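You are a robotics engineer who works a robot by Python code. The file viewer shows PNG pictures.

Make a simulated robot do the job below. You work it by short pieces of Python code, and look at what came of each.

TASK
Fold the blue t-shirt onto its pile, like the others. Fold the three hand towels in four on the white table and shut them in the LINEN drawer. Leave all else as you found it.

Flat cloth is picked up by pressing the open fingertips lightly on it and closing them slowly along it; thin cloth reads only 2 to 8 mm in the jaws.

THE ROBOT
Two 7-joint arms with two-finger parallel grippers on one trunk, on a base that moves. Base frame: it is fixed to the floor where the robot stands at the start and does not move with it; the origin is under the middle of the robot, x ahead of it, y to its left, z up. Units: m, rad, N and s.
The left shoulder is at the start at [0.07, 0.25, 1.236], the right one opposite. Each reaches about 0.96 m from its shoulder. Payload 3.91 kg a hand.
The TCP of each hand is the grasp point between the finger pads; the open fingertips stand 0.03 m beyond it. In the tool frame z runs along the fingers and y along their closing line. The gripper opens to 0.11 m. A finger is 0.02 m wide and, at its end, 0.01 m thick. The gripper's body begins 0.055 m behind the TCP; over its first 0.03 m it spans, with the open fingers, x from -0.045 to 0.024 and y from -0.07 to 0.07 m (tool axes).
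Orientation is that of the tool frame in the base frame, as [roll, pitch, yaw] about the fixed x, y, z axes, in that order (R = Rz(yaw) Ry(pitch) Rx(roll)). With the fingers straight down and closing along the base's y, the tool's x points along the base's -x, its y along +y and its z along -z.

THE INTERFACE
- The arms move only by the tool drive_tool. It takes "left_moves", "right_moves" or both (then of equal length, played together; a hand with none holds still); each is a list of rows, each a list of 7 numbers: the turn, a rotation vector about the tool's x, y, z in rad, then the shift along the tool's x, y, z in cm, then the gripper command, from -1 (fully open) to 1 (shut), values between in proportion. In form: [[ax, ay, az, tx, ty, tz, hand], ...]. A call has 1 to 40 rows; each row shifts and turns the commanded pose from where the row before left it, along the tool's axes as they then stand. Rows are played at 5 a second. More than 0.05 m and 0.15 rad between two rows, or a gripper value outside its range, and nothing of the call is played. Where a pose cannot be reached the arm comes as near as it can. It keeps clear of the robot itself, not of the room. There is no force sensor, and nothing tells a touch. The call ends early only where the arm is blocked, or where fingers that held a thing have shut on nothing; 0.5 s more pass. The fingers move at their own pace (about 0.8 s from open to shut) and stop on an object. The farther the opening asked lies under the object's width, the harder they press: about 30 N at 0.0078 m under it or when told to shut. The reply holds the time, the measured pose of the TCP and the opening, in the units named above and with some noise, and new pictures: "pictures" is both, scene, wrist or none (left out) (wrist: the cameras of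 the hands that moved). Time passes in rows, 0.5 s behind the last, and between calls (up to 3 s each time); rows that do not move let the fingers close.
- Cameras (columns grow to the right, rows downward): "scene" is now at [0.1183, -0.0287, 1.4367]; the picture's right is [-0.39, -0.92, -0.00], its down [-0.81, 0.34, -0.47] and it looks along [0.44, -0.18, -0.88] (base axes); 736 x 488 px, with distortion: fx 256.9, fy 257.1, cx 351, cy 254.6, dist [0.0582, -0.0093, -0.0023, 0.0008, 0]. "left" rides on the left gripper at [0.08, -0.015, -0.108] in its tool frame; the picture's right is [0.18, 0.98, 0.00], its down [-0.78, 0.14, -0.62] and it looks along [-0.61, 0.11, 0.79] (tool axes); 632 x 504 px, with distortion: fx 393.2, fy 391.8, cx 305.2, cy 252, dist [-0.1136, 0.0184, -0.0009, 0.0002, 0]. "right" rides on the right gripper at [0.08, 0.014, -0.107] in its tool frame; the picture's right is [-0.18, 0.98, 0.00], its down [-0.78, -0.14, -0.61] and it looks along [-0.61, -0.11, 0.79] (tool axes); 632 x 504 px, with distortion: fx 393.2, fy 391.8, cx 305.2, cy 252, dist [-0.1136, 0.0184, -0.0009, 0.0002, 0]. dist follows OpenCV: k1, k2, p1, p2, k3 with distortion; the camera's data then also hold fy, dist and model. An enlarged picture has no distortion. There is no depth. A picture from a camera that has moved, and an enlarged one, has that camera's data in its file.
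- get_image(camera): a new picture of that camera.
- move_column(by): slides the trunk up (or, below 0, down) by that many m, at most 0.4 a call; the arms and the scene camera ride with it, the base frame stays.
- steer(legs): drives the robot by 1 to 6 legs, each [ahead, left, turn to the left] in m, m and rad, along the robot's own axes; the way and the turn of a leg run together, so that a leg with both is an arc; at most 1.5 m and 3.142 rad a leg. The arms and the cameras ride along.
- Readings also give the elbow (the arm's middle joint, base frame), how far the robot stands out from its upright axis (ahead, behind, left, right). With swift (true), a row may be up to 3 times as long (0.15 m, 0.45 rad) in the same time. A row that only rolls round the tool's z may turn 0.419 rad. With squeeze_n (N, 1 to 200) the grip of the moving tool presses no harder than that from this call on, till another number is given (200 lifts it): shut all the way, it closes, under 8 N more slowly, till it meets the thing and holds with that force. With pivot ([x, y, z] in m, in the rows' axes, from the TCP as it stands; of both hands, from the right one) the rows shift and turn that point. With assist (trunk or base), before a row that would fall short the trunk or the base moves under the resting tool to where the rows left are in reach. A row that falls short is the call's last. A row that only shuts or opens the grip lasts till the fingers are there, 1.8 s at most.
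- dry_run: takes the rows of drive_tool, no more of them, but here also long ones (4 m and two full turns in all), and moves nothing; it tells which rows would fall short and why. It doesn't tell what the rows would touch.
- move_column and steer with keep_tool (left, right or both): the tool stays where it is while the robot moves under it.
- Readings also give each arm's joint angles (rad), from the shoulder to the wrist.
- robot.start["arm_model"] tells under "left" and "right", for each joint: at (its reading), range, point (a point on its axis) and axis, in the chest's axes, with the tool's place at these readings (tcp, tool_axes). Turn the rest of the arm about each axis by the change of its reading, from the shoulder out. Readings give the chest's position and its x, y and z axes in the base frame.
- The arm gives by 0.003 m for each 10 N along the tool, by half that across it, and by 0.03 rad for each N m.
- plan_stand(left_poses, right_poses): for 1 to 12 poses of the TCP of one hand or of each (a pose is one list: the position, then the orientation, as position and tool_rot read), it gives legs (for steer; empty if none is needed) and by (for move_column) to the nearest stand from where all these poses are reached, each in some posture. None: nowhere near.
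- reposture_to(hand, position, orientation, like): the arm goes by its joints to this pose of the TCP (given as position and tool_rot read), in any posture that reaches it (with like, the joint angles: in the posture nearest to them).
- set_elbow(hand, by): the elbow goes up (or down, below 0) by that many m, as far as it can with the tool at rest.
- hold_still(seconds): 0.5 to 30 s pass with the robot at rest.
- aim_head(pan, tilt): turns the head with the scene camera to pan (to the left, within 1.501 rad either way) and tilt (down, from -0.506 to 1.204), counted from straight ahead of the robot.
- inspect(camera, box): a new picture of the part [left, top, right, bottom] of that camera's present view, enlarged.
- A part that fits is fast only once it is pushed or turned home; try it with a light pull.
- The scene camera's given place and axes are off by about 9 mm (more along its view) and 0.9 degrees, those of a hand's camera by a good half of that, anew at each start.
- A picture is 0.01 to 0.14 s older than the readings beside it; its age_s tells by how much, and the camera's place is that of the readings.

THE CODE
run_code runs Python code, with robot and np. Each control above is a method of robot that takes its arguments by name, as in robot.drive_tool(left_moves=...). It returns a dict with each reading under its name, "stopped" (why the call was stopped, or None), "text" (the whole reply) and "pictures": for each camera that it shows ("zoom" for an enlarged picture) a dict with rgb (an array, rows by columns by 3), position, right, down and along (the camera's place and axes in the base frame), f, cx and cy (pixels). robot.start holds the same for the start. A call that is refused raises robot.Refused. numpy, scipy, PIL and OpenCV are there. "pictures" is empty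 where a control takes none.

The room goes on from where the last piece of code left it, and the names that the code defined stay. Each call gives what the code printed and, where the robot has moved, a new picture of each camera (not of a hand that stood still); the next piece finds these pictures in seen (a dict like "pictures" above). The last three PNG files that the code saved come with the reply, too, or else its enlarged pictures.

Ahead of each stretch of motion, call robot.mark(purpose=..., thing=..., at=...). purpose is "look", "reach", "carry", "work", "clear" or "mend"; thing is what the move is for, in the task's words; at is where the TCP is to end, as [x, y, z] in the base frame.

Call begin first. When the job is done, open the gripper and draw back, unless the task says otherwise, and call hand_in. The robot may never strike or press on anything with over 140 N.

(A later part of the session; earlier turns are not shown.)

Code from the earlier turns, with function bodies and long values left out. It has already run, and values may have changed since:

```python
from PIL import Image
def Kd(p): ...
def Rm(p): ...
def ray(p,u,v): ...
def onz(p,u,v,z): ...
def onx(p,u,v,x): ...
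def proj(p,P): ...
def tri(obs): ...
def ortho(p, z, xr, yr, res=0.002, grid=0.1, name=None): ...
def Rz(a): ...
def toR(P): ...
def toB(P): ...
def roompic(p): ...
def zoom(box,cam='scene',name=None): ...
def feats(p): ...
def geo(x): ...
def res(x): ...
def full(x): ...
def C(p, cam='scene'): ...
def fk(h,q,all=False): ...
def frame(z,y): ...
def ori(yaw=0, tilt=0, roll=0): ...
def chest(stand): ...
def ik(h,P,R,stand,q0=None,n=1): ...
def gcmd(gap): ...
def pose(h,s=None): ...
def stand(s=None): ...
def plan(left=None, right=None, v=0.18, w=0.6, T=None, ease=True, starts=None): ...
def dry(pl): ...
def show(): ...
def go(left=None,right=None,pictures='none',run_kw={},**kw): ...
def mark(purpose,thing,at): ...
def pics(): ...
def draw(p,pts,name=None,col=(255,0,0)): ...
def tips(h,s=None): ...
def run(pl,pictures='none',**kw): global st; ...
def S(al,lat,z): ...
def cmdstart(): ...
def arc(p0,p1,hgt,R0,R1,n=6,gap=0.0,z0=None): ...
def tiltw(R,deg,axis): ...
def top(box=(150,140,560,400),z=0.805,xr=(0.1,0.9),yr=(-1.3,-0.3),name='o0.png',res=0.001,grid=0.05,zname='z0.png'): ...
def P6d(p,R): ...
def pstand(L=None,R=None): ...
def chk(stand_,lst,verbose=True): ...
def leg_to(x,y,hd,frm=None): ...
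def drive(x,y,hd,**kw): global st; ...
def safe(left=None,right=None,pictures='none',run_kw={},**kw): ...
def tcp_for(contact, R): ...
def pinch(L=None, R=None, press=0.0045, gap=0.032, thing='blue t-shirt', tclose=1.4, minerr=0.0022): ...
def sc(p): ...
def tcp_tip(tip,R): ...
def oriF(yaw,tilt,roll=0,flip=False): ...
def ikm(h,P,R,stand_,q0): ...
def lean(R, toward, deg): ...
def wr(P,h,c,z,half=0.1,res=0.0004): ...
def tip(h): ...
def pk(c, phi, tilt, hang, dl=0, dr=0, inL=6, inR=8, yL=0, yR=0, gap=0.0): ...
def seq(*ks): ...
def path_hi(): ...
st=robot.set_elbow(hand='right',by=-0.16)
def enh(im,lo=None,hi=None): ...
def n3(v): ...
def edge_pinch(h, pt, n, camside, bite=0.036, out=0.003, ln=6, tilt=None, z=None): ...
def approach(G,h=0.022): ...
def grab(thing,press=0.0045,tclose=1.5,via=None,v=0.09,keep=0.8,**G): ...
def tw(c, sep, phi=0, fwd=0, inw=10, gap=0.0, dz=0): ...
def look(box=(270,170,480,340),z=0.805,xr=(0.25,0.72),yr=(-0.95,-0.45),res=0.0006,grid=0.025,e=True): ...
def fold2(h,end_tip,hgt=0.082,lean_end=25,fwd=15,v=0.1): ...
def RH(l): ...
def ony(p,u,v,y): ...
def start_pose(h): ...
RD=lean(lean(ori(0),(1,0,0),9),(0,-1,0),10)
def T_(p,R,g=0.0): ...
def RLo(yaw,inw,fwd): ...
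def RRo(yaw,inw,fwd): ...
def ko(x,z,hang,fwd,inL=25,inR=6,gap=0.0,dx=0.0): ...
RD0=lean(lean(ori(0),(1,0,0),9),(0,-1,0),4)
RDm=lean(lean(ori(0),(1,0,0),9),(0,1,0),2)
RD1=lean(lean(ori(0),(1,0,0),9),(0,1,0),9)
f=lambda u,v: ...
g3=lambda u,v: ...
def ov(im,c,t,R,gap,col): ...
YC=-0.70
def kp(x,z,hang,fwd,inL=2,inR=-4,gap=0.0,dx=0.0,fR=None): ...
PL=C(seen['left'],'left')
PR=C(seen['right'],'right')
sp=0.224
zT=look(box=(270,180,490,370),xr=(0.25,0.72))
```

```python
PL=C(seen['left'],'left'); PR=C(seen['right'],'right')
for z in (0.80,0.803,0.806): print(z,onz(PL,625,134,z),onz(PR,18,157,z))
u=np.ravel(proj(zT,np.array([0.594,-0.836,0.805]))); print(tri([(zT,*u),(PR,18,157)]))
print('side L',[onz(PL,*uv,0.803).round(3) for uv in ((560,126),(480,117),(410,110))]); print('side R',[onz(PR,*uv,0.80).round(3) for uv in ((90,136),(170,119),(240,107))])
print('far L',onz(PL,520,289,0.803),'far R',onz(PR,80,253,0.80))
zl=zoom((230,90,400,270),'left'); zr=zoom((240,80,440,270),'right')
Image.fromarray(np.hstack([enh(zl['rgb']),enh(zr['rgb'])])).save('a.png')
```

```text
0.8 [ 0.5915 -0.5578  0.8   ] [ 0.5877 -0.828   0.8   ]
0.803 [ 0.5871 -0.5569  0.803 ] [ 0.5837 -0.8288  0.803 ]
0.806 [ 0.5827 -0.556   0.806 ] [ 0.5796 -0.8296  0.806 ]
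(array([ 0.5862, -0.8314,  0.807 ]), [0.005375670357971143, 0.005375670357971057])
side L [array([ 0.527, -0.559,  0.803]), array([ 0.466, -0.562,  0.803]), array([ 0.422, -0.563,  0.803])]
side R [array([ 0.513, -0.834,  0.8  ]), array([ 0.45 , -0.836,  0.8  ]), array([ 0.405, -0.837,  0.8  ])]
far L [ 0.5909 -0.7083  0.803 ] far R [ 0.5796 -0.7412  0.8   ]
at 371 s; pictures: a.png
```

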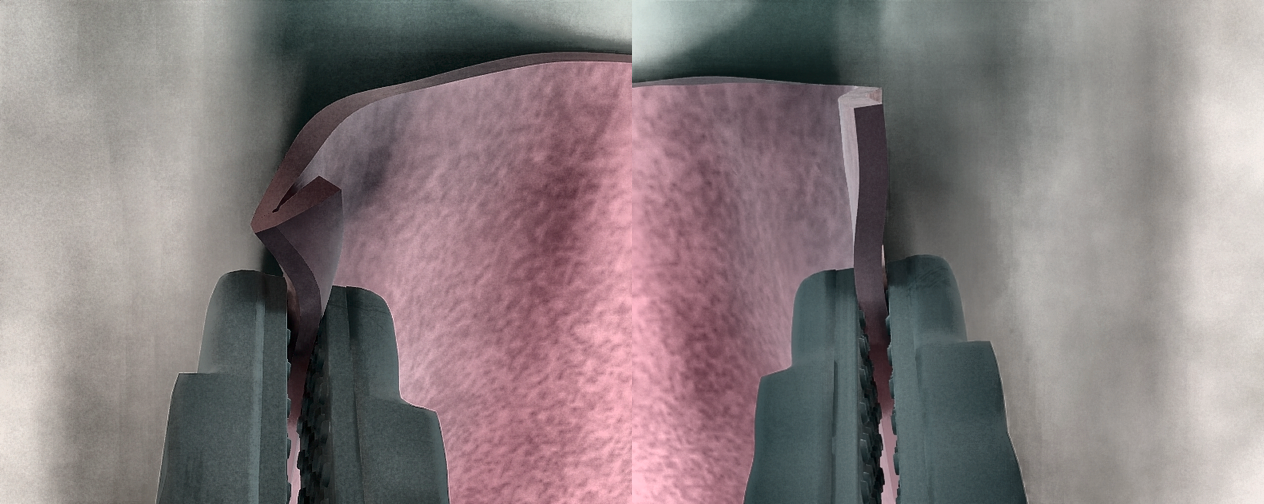

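```python
YC=-0.692; sp=0.223
mark('work','pink hand towel',(0.565,-0.58,0.85))
r=safe(**seq(kp(0.435,0.895,0.5,7,dx=0.0),kp(0.515,0.872,0.3,-3,dx=-0.004),kp(0.564,0.819,0,-12,dx=-0.007)),v=0.11,starts=cmdstart())
zT=look(box=(270,180,490,370),xr=(0.25,0.72))
zl=zoom((160,40,470,290),'left'); zr=zoom((160,40,470,290),'right')
Image.fromarray(np.hstack([enh(zl['rgb']),enh(zr['rgb'])])).save('a.png')
```

```text
14 rows: every row is in reach
left rows 14 at [ 0.5624 -0.579   0.8491] err mm [-0.8  0.5  0.8] rot 0.012 gap 0.0039
right rows 14 at [ 0.5694 -0.8006  0.8469] err mm [-0.8  0.8 -1.4] rot 0.01 gap 0.0035
at 374 s; pictures: scene, right, left, o0.png, a.png
```

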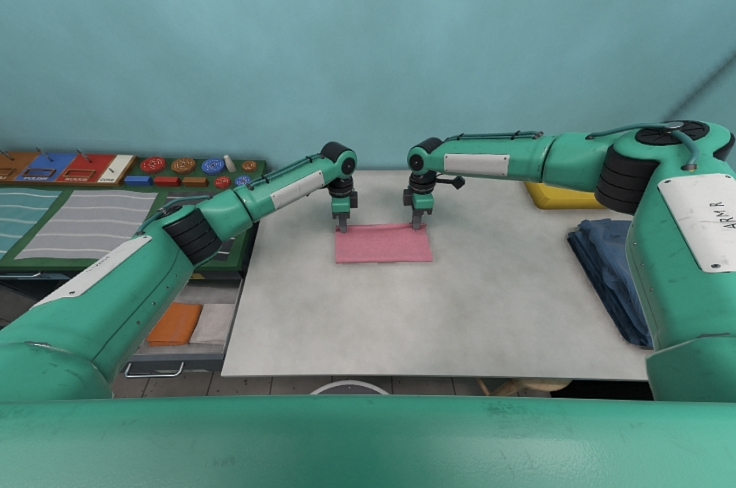

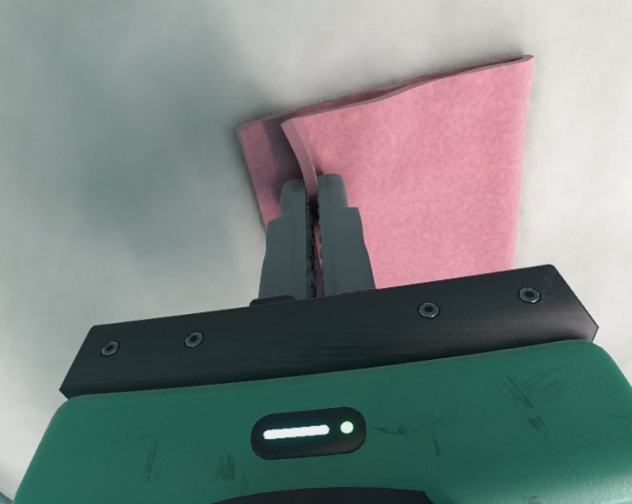

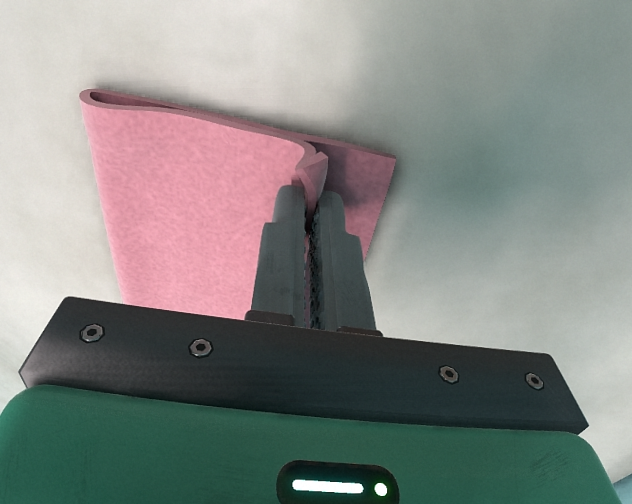

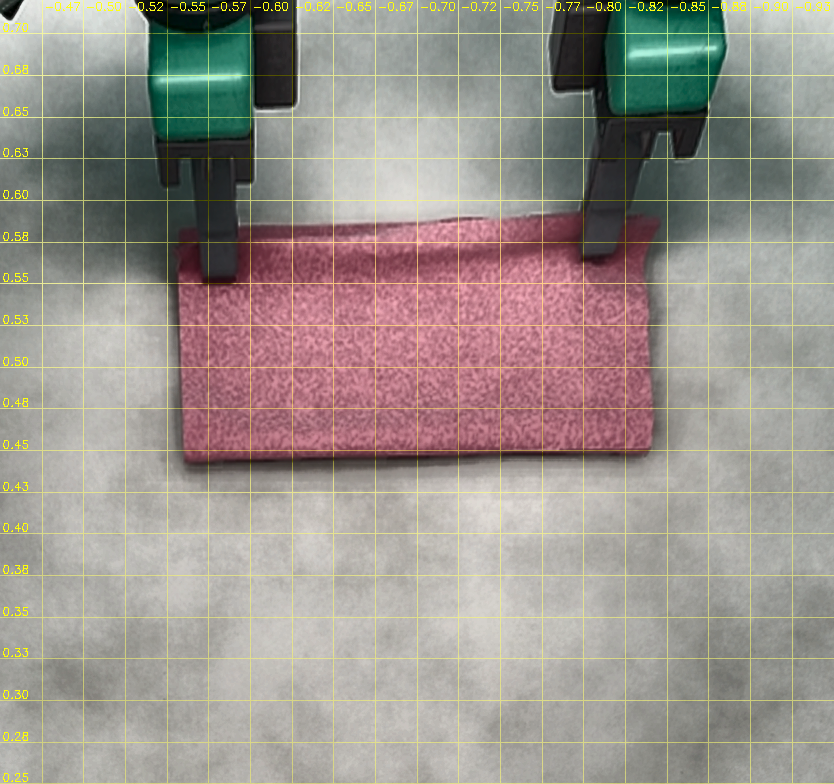

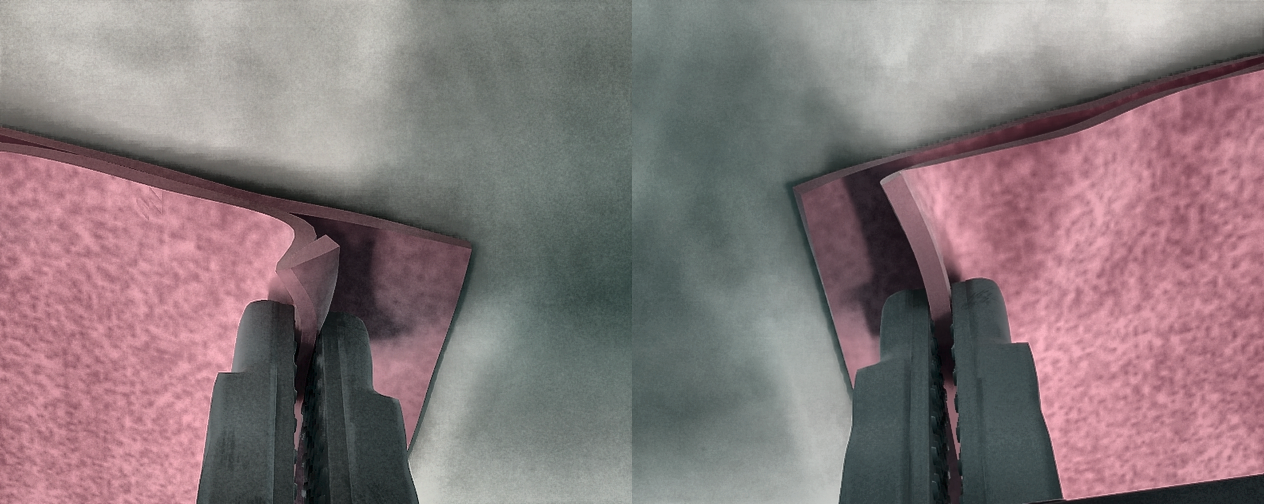

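```python
mark('clear','pink hand towel',(0.51,-0.82,0.89))
k1=kp(0.577,0.821,0,-12,gap=0.028,dx=-0.009); k2=kp(0.594,0.838,0,-10,gap=0.03,dx=-0.009); k3=kp(0.588,0.885,0,-4,gap=0.035,dx=-0.009)
GR2=edge_pinch('right',(0.51,-0.835),(0,1),(-1,0),bite=0.04,out=0.004,ln=9,tilt=((1,0,0),6))
r=safe(left=[k1[0],k2[0],k3[0],((0.44,-0.32,0.99),lean(ori(-5),(1,0,0),10),0.055)],right=[k1[1],k2[1],k3[1],(approach(GR2,0.06),lean(ori(10),(1,0,0),6),GR2['gap'])],T=[0.6,0.4,0.5,2.1],starts=cmdstart())
zT=look(box=(270,180,490,370),xr=(0.35,0.68),yr=(-0.92,-0.48),res=0.0005)
P24=pics(); Image.fromarray(wr(P24,'right',GR2['c'],0.803,0.1,0.0003)).save('o1.png')
```

```text
24 rows: every row is in reach
left rows 24 at [ 0.4375 -0.3194  0.9889] err mm [-2.5  0.6 -1.1] rot 0.005 gap 0.0541
right rows 24 at [ 0.5155 -0.8218  0.8914] err mm [-1.3 -0.1 -1.8] rot 0.003 gap 0.0444
at 380 s; pictures: scene, right, left, o0.png, o1.png
```

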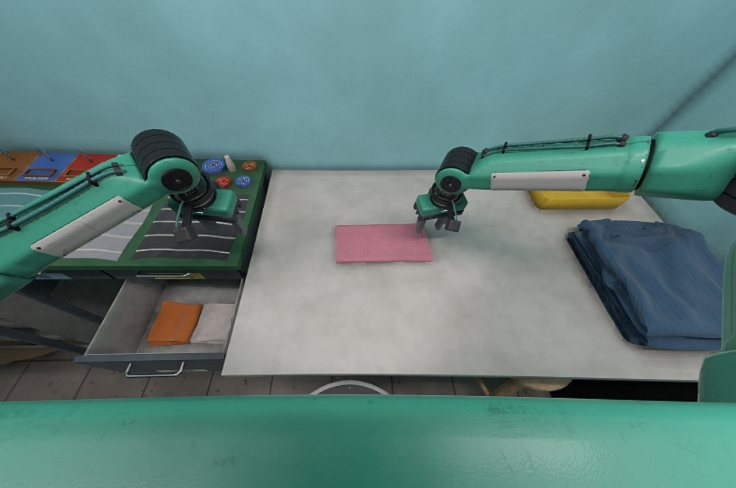

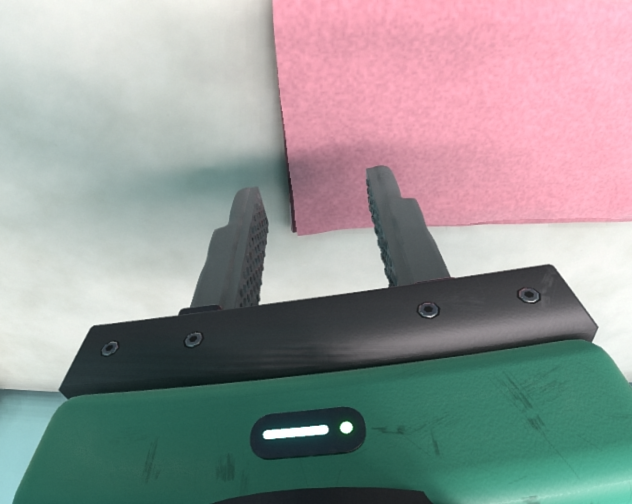

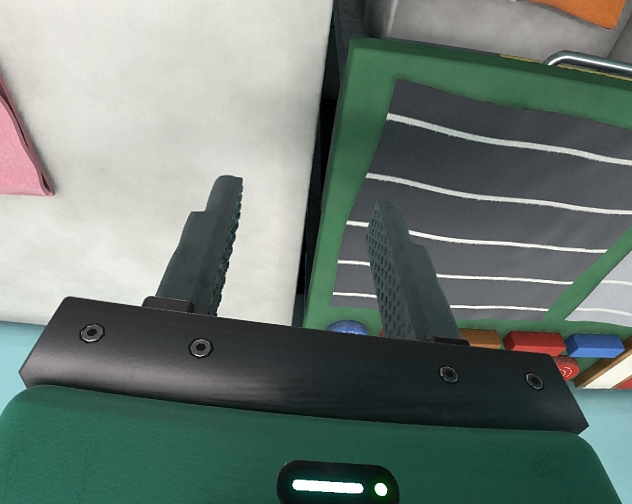

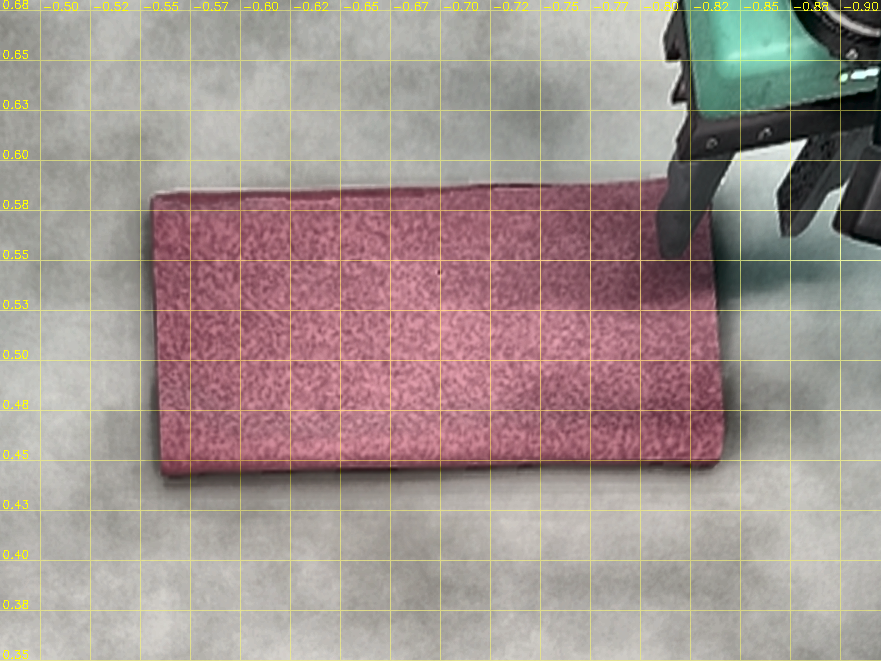

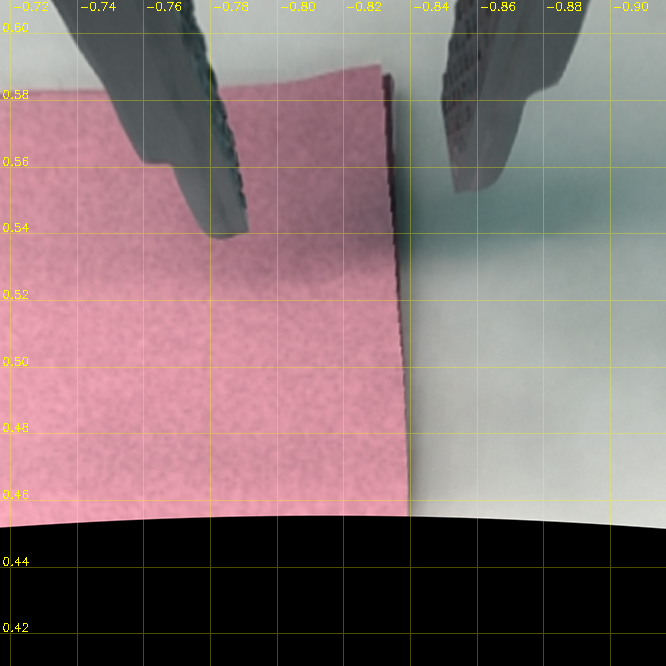

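```python
GR2=edge_pinch('right',(0.513,-0.8375),(-0.04,1),(-1,0),bite=0.04,out=0.005,ln=9,tilt=((1,0,0),6))
grab('pink hand towel',right=GR2,keep=0.9)
print(tip('right'))
zr=zoom((160,40,470,290),'right','a.png')
if st['right_finger_gap']>0.006:
    ks,d2,R1=fold2('right',(tip('right')[0]-0.003,-0.598,0.827),hgt=0.08)
    mark('work','pink hand towel',ks[-1][0])
    safe(right=ks,v=0.1)
zT=look(box=(290,190,450,330),xr=(0.38,0.66),yr=(-0.82,-0.48),res=0.0004,grid=0.02)
zr=zoom((110,20,520,320),'right','b.png')
```

```text
6 rows: every row is in reach
right rows 6 at [ 0.5197 -0.824   0.8317] err mm [0.3 0.3 2.9] rot 0.008 gap 0.0444
right rows 10 at [ 0.52   -0.8079  0.8306] err mm [ 1.3 -0.2  6.3] rot 0.007 gap 0.0087
[ 0.5231 -0.8031  0.8011]
18 rows: every row is in reach
right rows 18 at [ 0.513  -0.5857  0.8548] err mm [ 0.1 -0.2  1.5] rot 0.008 gap 0.0069
at 388 s; pictures: scene, right, a.png, o0.png, b.png
```

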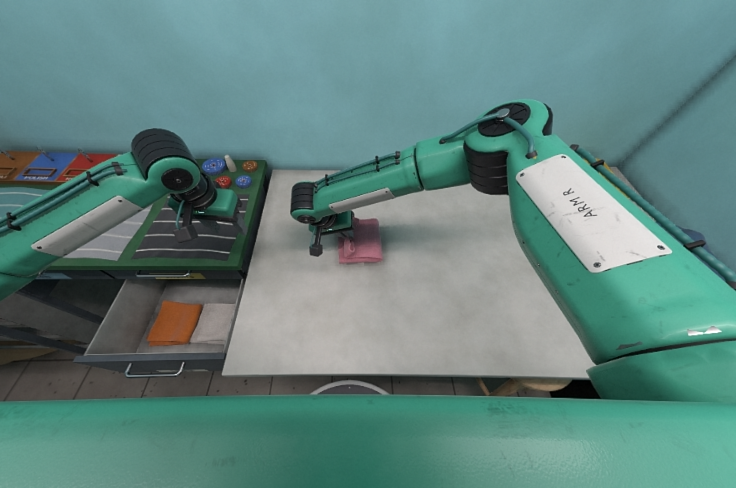

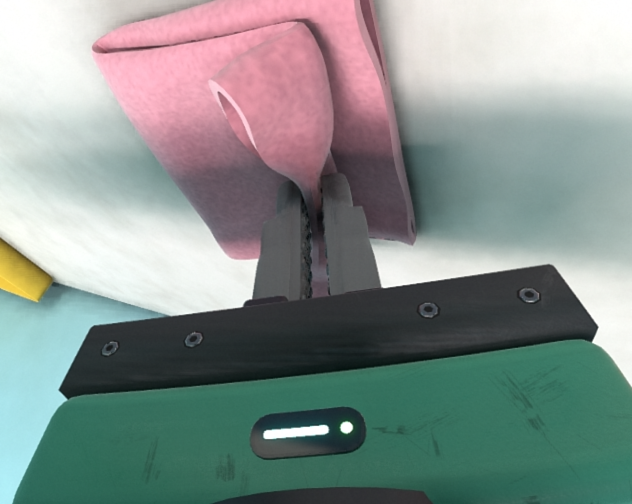

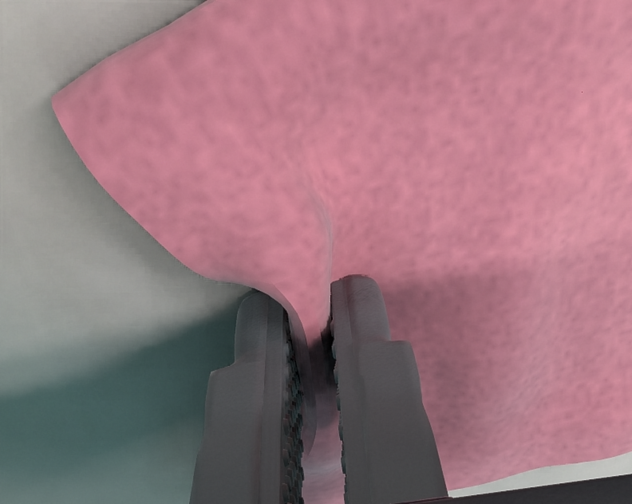

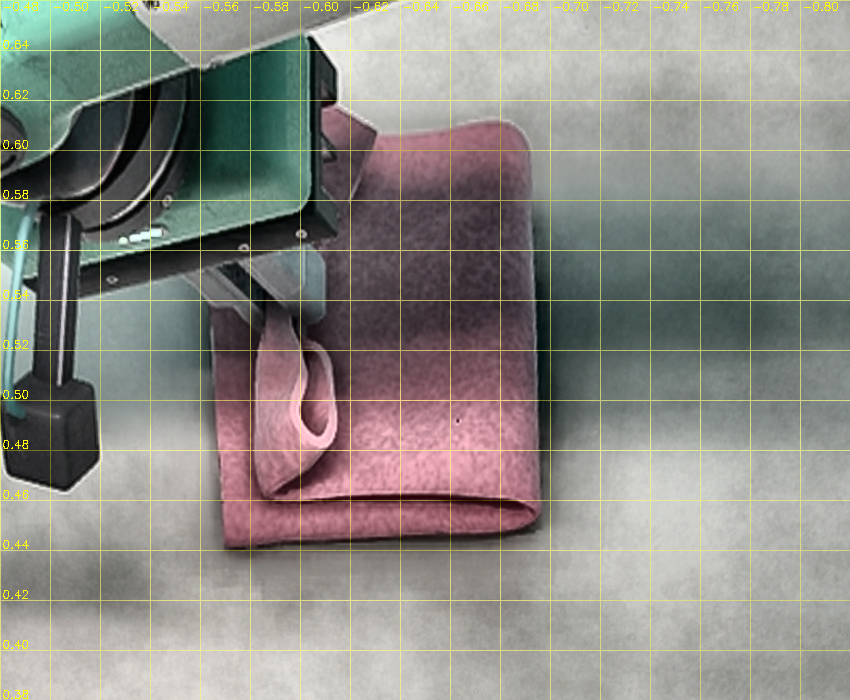

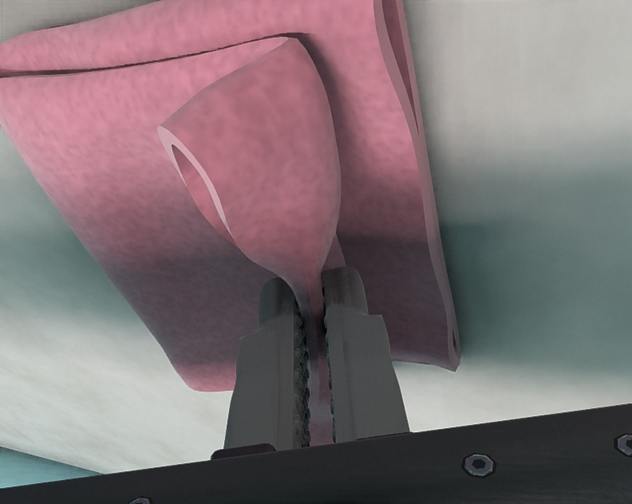

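```python
P25=pics(); PR=C(P25['right'],'right'); PL=C(P25['left'],'left')
zs=zoom((330,210,395,275)); cs=C(zs); Image.fromarray(enh(zs['rgb'])).save('a.png')
print('far-left lower corner',onz(PR,414,243,0.802),'lower left edge',onz(PR,385,90,0.803),onz(PR,358,5,0.805))
print('tip',tip('right'))
zl=zoom((0,30,150,230),'left'); Image.fromarray(enh(zl['rgb'])).save('b.png')
```

```text
far-left lower corner [ 0.5792 -0.5666  0.802 ] lower left edge [ 0.4872 -0.5711  0.803 ] [ 0.4559 -0.5748  0.805 ]
tip [ 0.5203 -0.598   0.8285]
at 388 s; pictures: a.png, b.png
```

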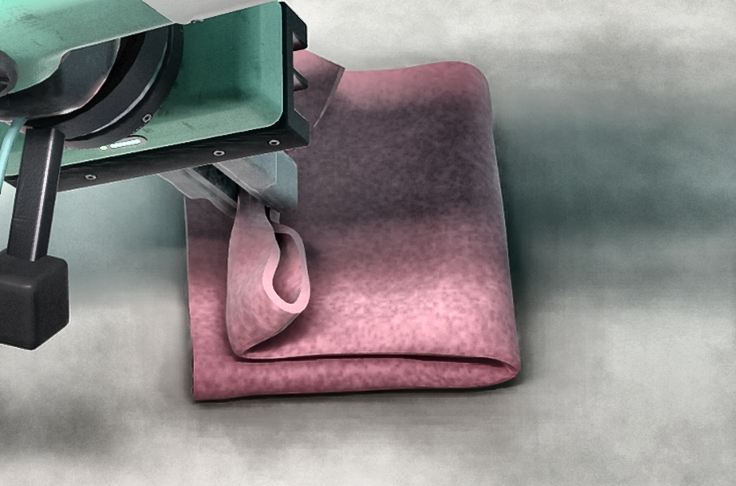

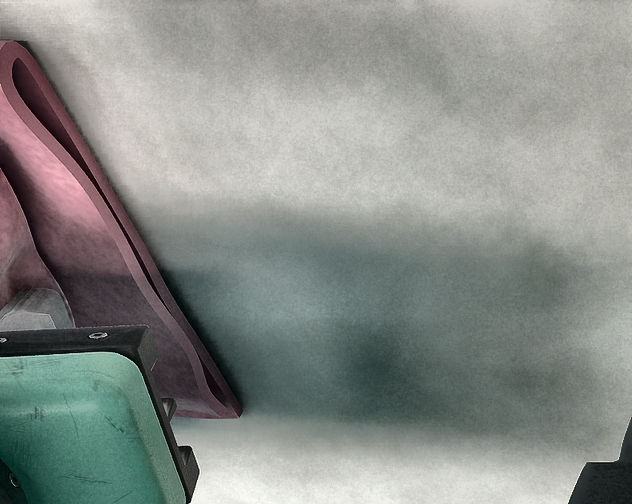

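```python
mark('work','pink hand towel',tcp_tip((0.510,-0.622,0.828),R1))
r=safe(right=[T_((0.514,-0.614,0.846),R1),T_((0.510,-0.622,0.828),R1)],v=0.06,starts=cmdstart())
zT=look(box=(290,190,450,330),xr=(0.38,0.66),yr=(-0.82,-0.48),res=0.0004,grid=0.02)
```

```text
7 rows: every row is in reach
right rows 7 at [ 0.5035 -0.6099  0.8558] err mm [ 0.7 -0.5  1.5] rot 0.007 gap 0.0069
at 390 s; pictures: scene, right, o0.png
```

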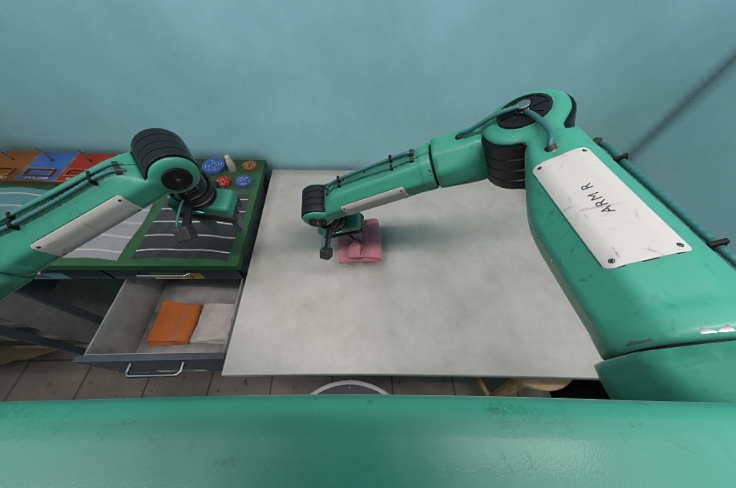

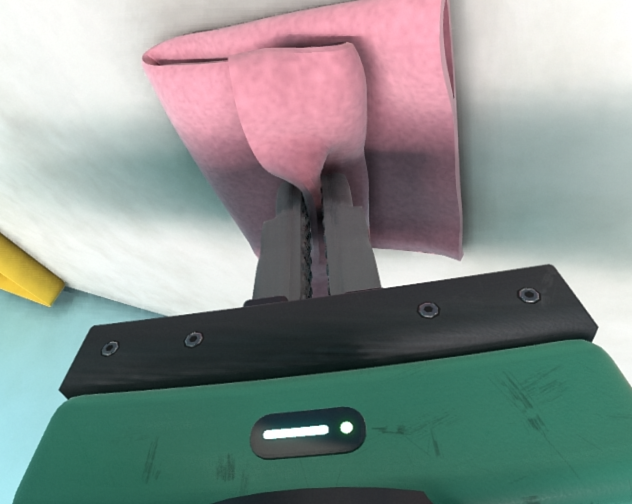

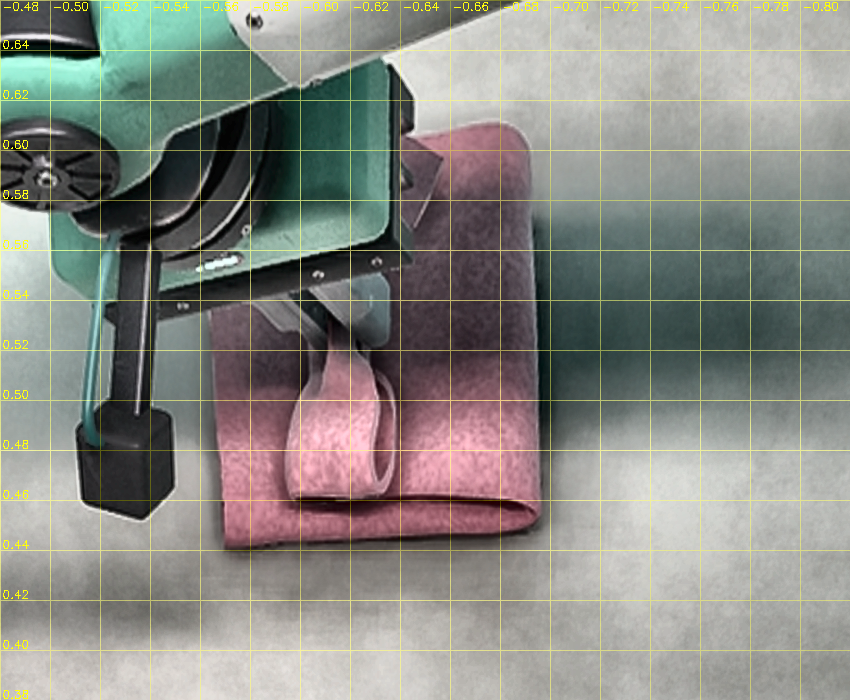

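```python
print([ (np.round(k_[0]+0.03*k_[1][:,2],3)) for k_ in ks])
Rb=lean(ori(2),(1,0,0),6)
def Rf(l): return lean(Rb,(0,-1,0),l)
print(Rb.round(2), R1.round(2), GR2['R'].round(2))
mark('mend','pink hand towel',tcp_tip((0.52,-0.76,0.862),Rf(-5)))
r=safe(right=[T_((0.515,-0.645,0.88),Rf(15)),T_((0.519,-0.705,0.895),Rf(3)),T_((0.521,-0.762,0.862),Rf(-6))],v=0.1,starts=cmdstart())
zT=look(box=(290,190,450,330),xr=(0.38,0.66),yr=(-0.82,-0.48),res=0.0004,grid=0.02)
```

```text
[array([ 0.523, -0.781,  0.844]), array([ 0.522, -0.745,  0.878]), array([ 0.522, -0.701,  0.894]), array([ 0.521, -0.656,  0.889]), array([ 0.52 , -0.62 ,  0.864]), array([ 0.52 , -0.598,  0.827])]
[[-0.99 -0.03  0.1 ]
 [-0.03  1.    0.  ]
 [-0.1  -0.   -0.99]] [[-0.97  0.1   0.24]
 [-0.01  0.91 -0.42]
 [-0.26 -0.41 -0.88]] [[-0.99 -0.06  0.1 ]
 [-0.04  0.99  0.16]
 [-0.1   0.15 -0.98]]
13 rows: every row is in reach
right rows 13 at [ 0.5178 -0.765   0.8926] err mm [-0.1  0.1  0.9] rot 0.002 gap 0.0069
at 393 s; pictures: scene, right, o0.png
```

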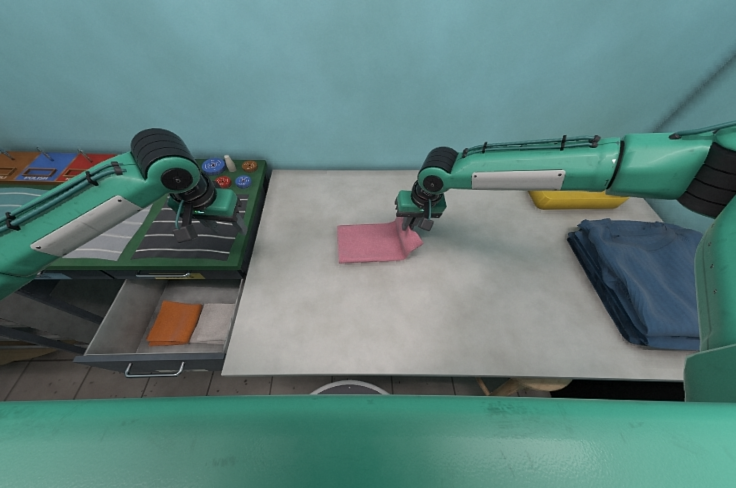

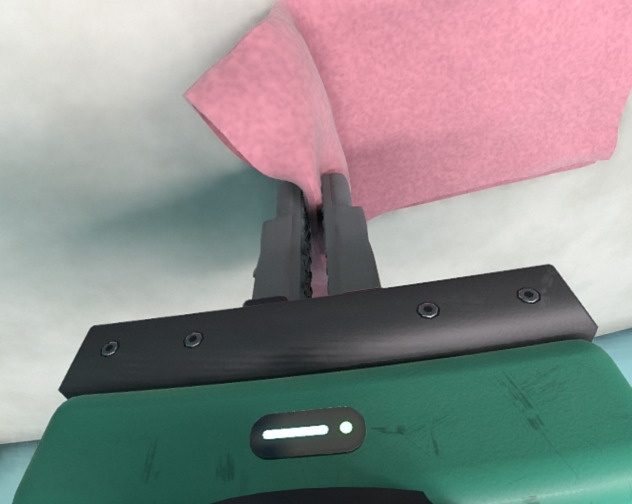

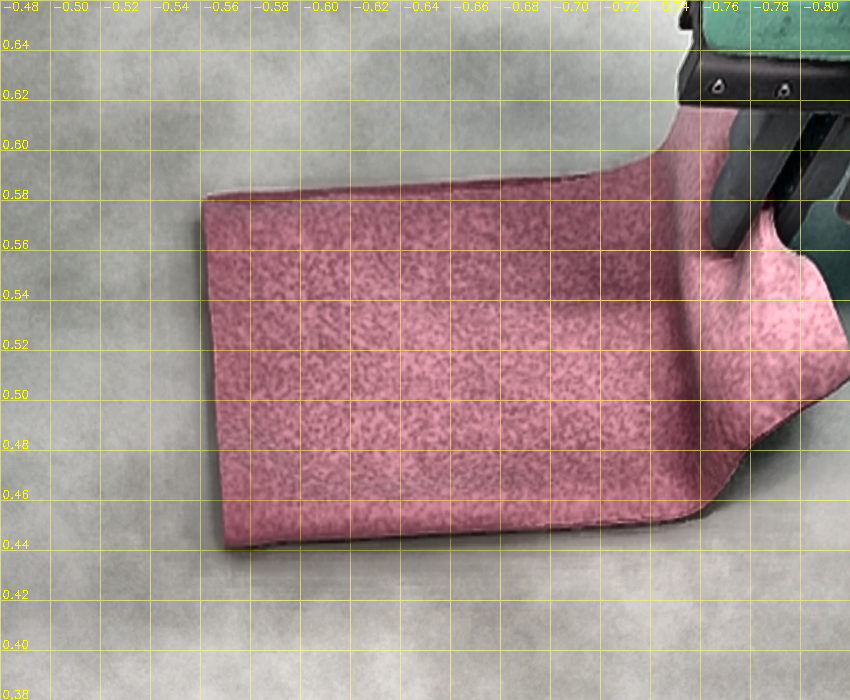

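```python
Rb=lean(ori(3),(1,0,0),6)
mark('work','pink hand towel',tcp_tip((0.512,-0.62,0.827),Rf(25)))
r=safe(right=[T_((0.518,-0.708,0.886),Rf(5)),T_((0.515,-0.657,0.871),Rf(16)),T_((0.512,-0.620,0.827),Rf(25))],v=0.09,starts=cmdstart())
zT=look(box=(290,190,450,330),xr=(0.38,0.66),yr=(-0.82,-0.48),res=0.0004,grid=0.02)
```

```text
13 rows: every row is in reach
right rows 13 at [ 0.5092 -0.6076  0.8554] err mm [ 0.3 -0.2  1.4] rot 0.006 gap 0.0067
at 397 s; pictures: scene, right, o0.png
```

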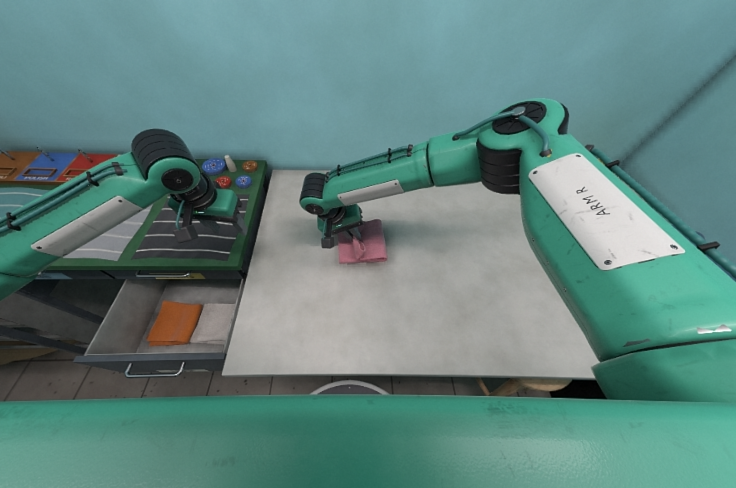

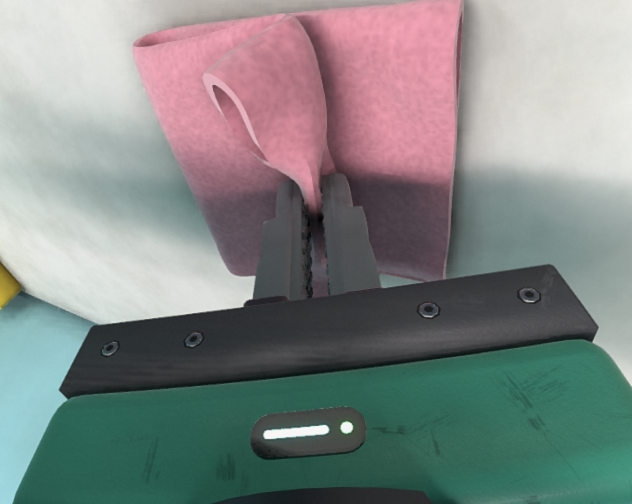

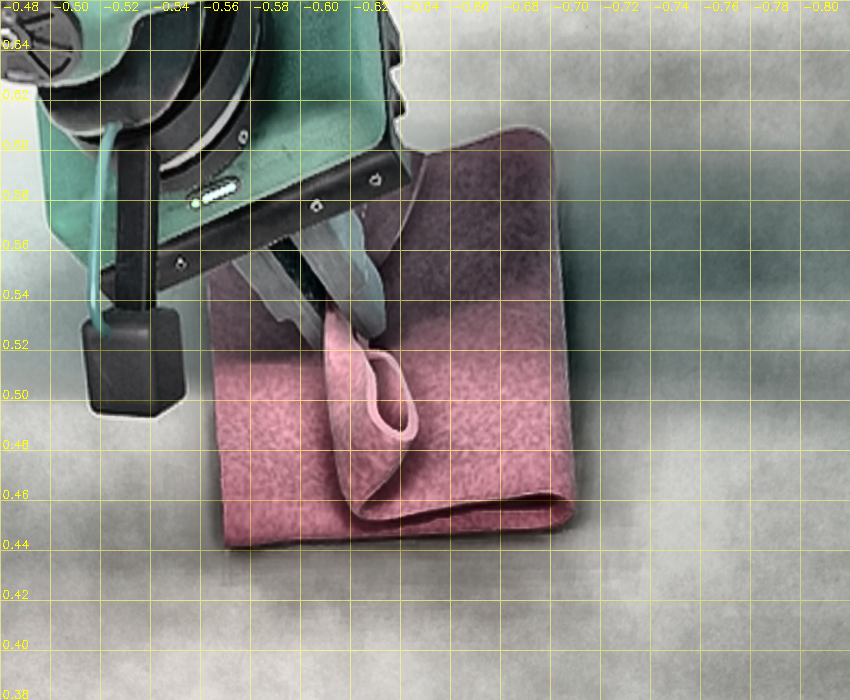

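```python
R1=Rf(25); t=np.array([0.512,-0.620,0.827]); d2=n3((-0.05,1))
mark('clear','pink hand towel',(0.42,-0.84,0.98))
r=safe(right=[T_(t+0.014*d2+[0,0,0.003],R1,0.022),T_(t+0.045*d2+[0,0,0.010],R1,0.026),T_(t+0.05*d2+[0,0,0.045],R1,0.03),T_(t+0.0*d2+[0,0,0.11],Rf(15),0.035),((0.44,-0.84,0.98),lean(ori(10),(1,0,0),12),0.04)],T=[0.5,0.5,0.4,0.6,1.2],starts=cmdstart())
zT=look(box=(290,190,450,330),xr=(0.38,0.66),yr=(-0.82,-0.48),res=0.0004,grid=0.02,z=0.808)
zl=zoom((0,30,150,230),'left'); Image.fromarray(enh(zl['rgb'])).save('b.png')
zD=C(zoom([130,280,260,370])); Image.fromarray(enh(zD['rgb'])).save('a.png')
```

```text
17 rows: every row is in reach
right rows 17 at [ 0.4393 -0.8413  0.9802] err mm [-0.7 -1.3  0.2] rot 0.007 gap 0.0389
at 401 s; pictures: scene, right, o0.png, b.png, a.png
```

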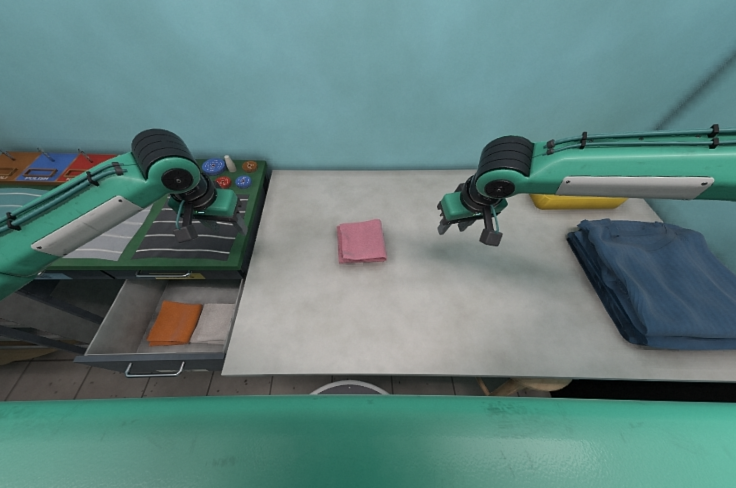

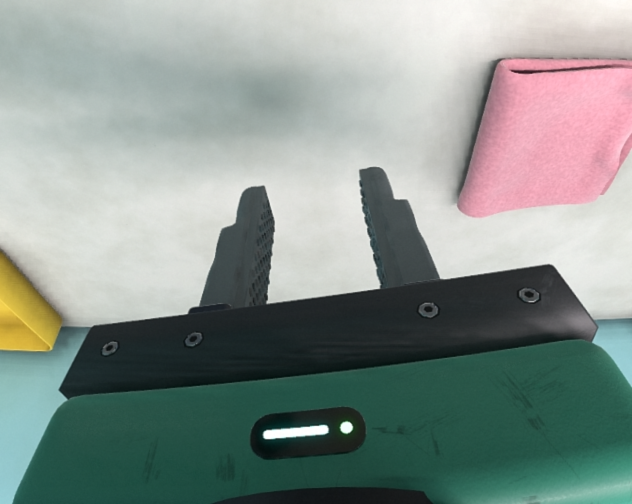

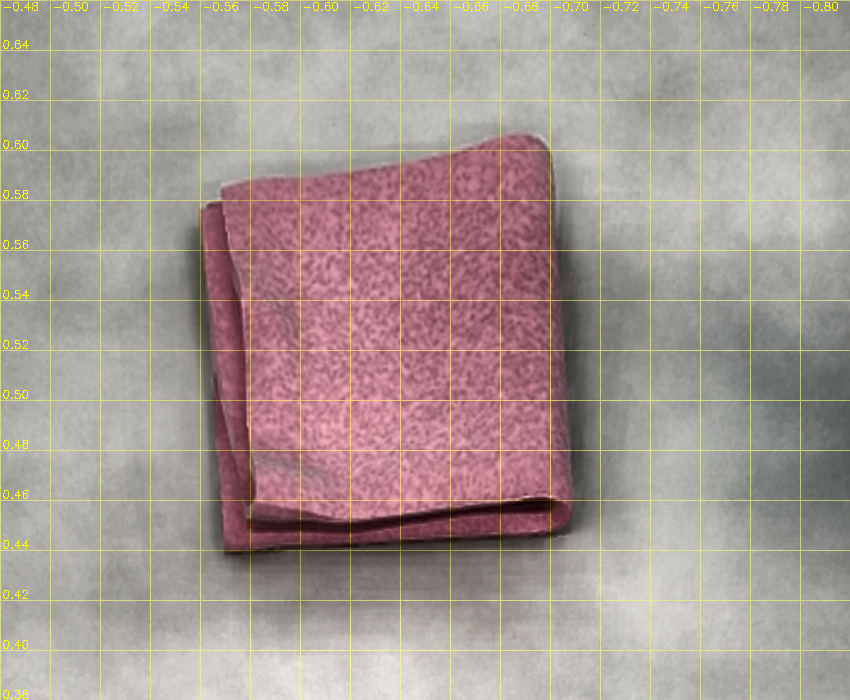

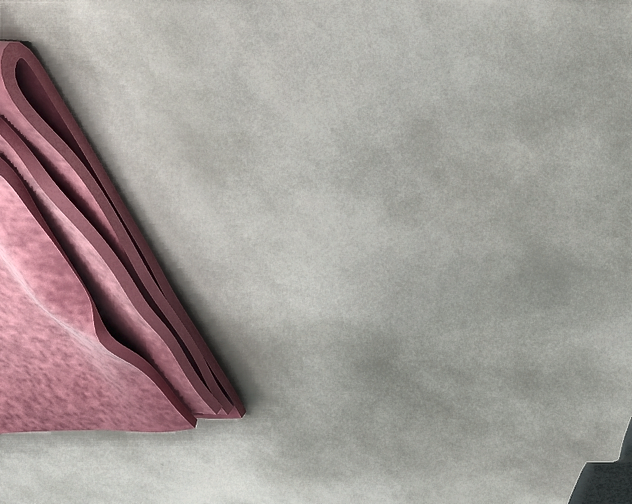

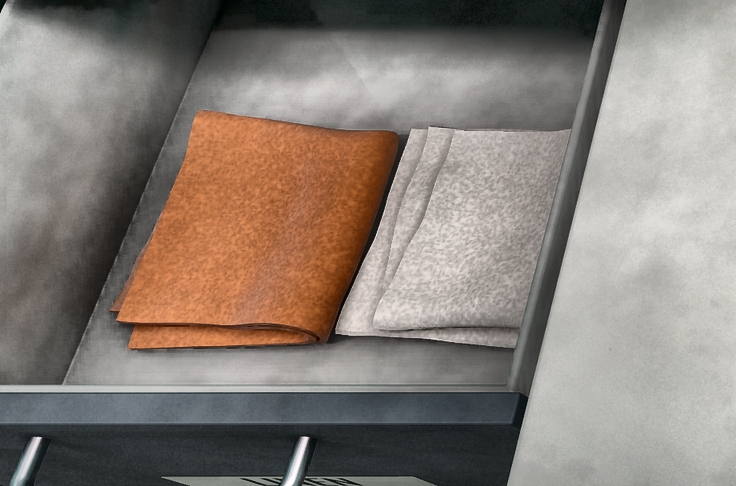

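```python
GP=edge_pinch('left',(0.504,-0.5655),(0.05,-1),(-1,0),bite=0.062,out=0.005,ln=9,tilt=((1,0,0),8))
grab('pink hand towel',left=GP,tclose=2.0,via={'left':[((0.49,-0.53,0.945),lean(GP['R'],(0,1,0),3),GP['gap'])]},v=0.15)
Image.fromarray(zoom([160,40,470,290],'left')['rgb']).save('z0.png')
t=tip('left'); print(t)
RP=lean(lean(ori(0),(1,0,0),8),(0,-1,0),8)
if st['left_finger_gap']>0.009:
    mark('carry','pink hand towel',(0.36,0.03,0.59))
    safe(left=[(tcp_tip(t+[0,-0.012,0.085],RP),RP,0.0)],v=0.1)
Image.fromarray(zoom([300,190,420,290])['rgb']).save('z1.png')
```

```text
15 rows: every row is in reach
left rows 15 at [ 0.5113 -0.5898  0.838 ] err mm [ 0.3 -1.   4.6] rot 0.005 gap 0.0669
left rows 13 at [ 0.5127 -0.6121  0.8384] err mm [0.6 0.2 9.5] rot 0.01 gap 0.0154
[ 0.5173 -0.617   0.8092]
8 rows: every row is in reach
left rows 8 at [ 0.5133 -0.6246  0.9241] err mm [0.2 0.3 0.5] rot 0.006 gap 0.014
at 410 s; pictures: scene, left, z0.png, z1.png
```

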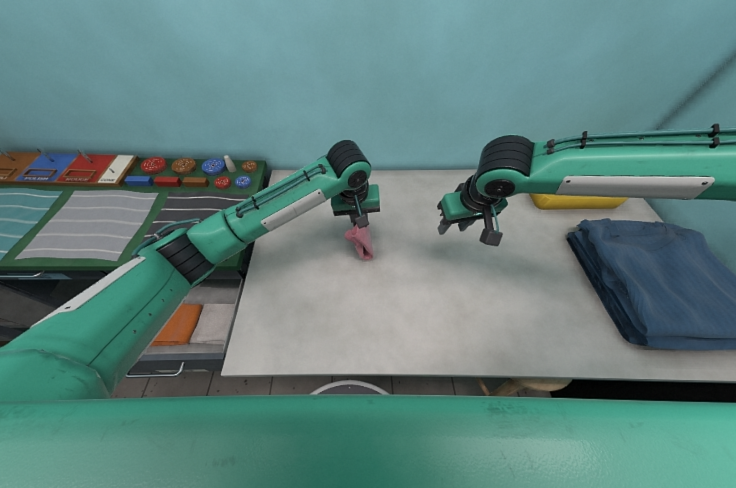

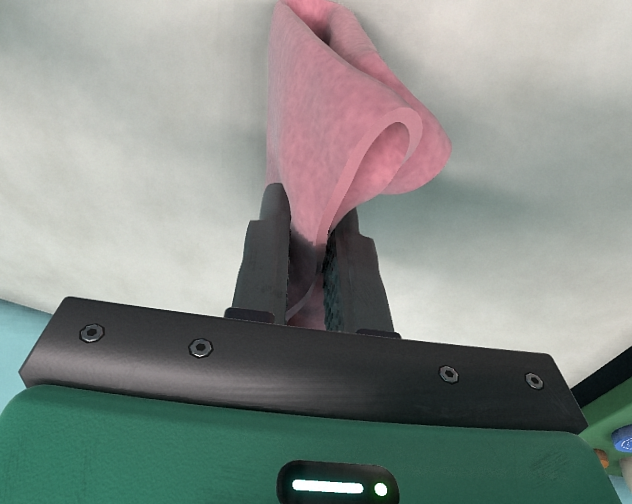

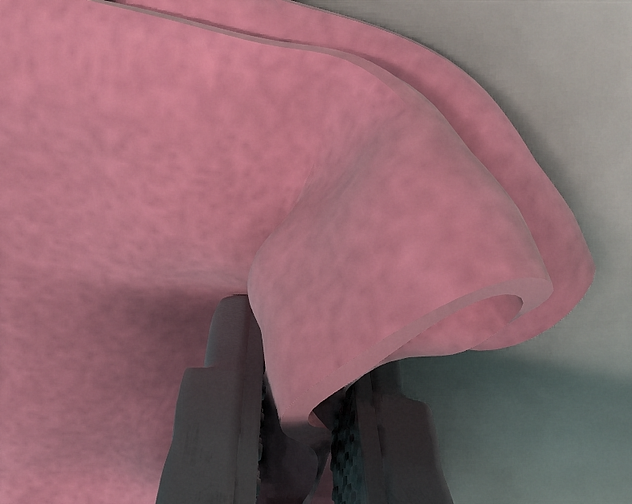

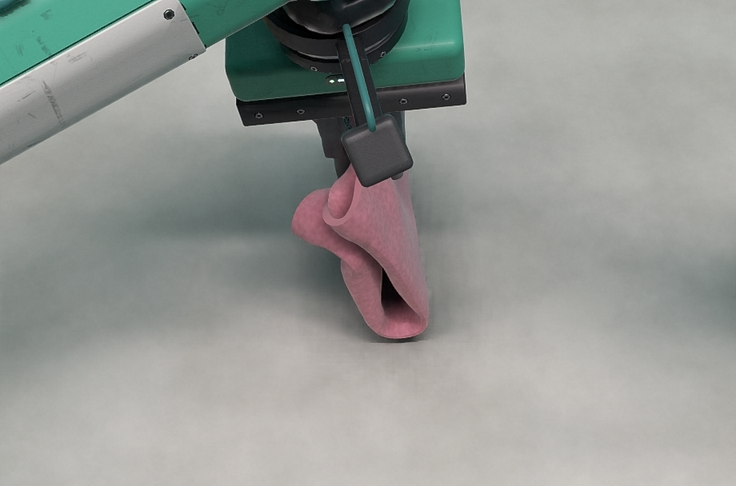

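```python
mark('carry','pink hand towel',(0.364,0.03,0.595))
r=safe(left=[T_((0.47,-0.55,0.975),RP),T_((0.36,-0.30,0.985),RD),T_((0.325,-0.09,0.92),RD0),T_((0.33,-0.043,0.78),RD0),T_((0.347,-0.04,0.675),RD0)],v=0.18,starts=cmdstart()); show()
zD=C(zoom([100,250,270,380],name='z0.png'))
```

```text
27 rows: every row is in reach
left rows 27 at [ 0.3416 -0.0378  0.7046] err mm [-0.7  0.1  0. ] rot 0.008 gap 0.014
left [ 0.3416 -0.0378  0.7046] z [ 0.15 -0.07 -0.99] y [ 0.    1.   -0.07] gap 0.014 q [0.387, 1.351, -1.133, 1.59, 1.321, -0.691, 0.269] elb [0.04 0.04 1.14]
right [ 0.44   -0.8408  0.9805] z [ 0.21  0.   -0.98] y [-0.17  0.98 -0.04] gap 0.0389 q [1.749, 0.937, -1.981, 2.126, 1.307, -1.211, 1.066] elb [ 0.24 -1.16  1.27]
stand [-0.079 -0.599 -0.003  1.234] t 416.9 out [0.55, 0.29, 0.7, 0.64]
at 417 s; pictures: scene, left, z0.png
```

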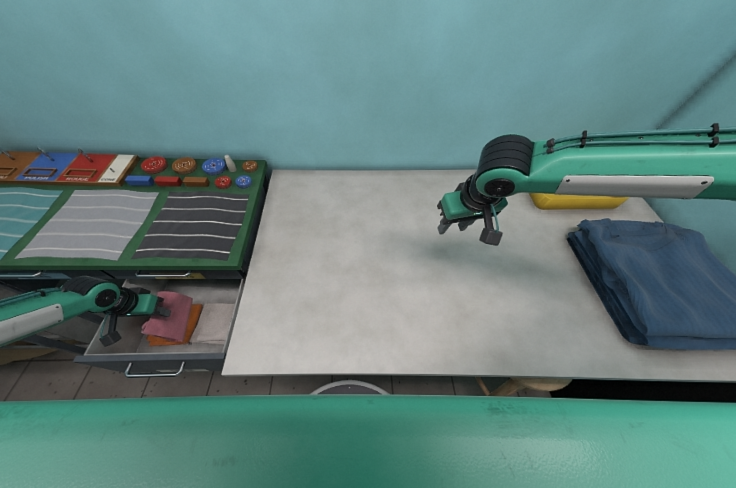

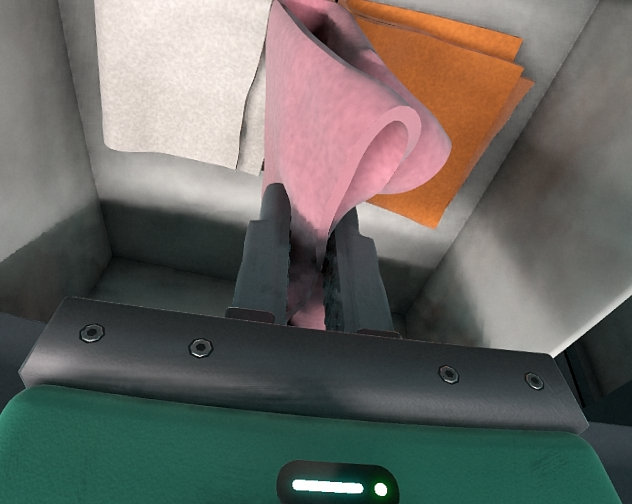

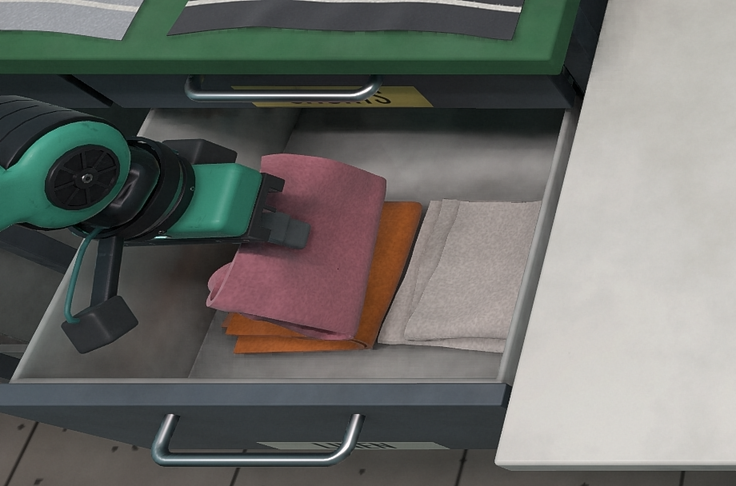

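```python
r=safe(left=[T_((0.361,-0.038,0.632),RD0),T_((0.367,-0.007,0.597),RDm),T_((0.368,0.031,0.562),RD1)],v=0.09,starts=cmdstart())
mark('clear','pink hand towel',(0.31,-0.03,0.80))
r=safe(left=[T_((0.368,0.034,0.564),RD1,0.04),T_((0.365,0.032,0.615),RD1,0.04),T_((0.335,0.01,0.72),RDm,0.04),T_((0.31,-0.03,0.78),RD0,0.04)],T=[0.6,0.5,0.7,0.7],starts=cmdstart())
zD=C(zoom([130,270,260,370],name='z0.png'))
PL=C(robot.get_image(camera='left')['pictures']['left'],'left')
Image.fromarray(ortho(PL,0.545,(0.25,0.50),(-0.26,0.14),res=0.0004,grid=0.02)).save('o0.png')
```

```text
11 rows: every row is in reach
left rows 11 at [0.3628 0.0255 0.5915] err mm [-0.5 -0.9  0.2] rot 0.003 gap 0.0138
13 rows: every row is in reach
left rows 13 at [ 0.3057 -0.0282  0.8102] err mm [ 0.4 -0.3  0.6] rot 0.002 gap 0.0382
at 423 s; pictures: scene, left, z0.png, o0.png
```

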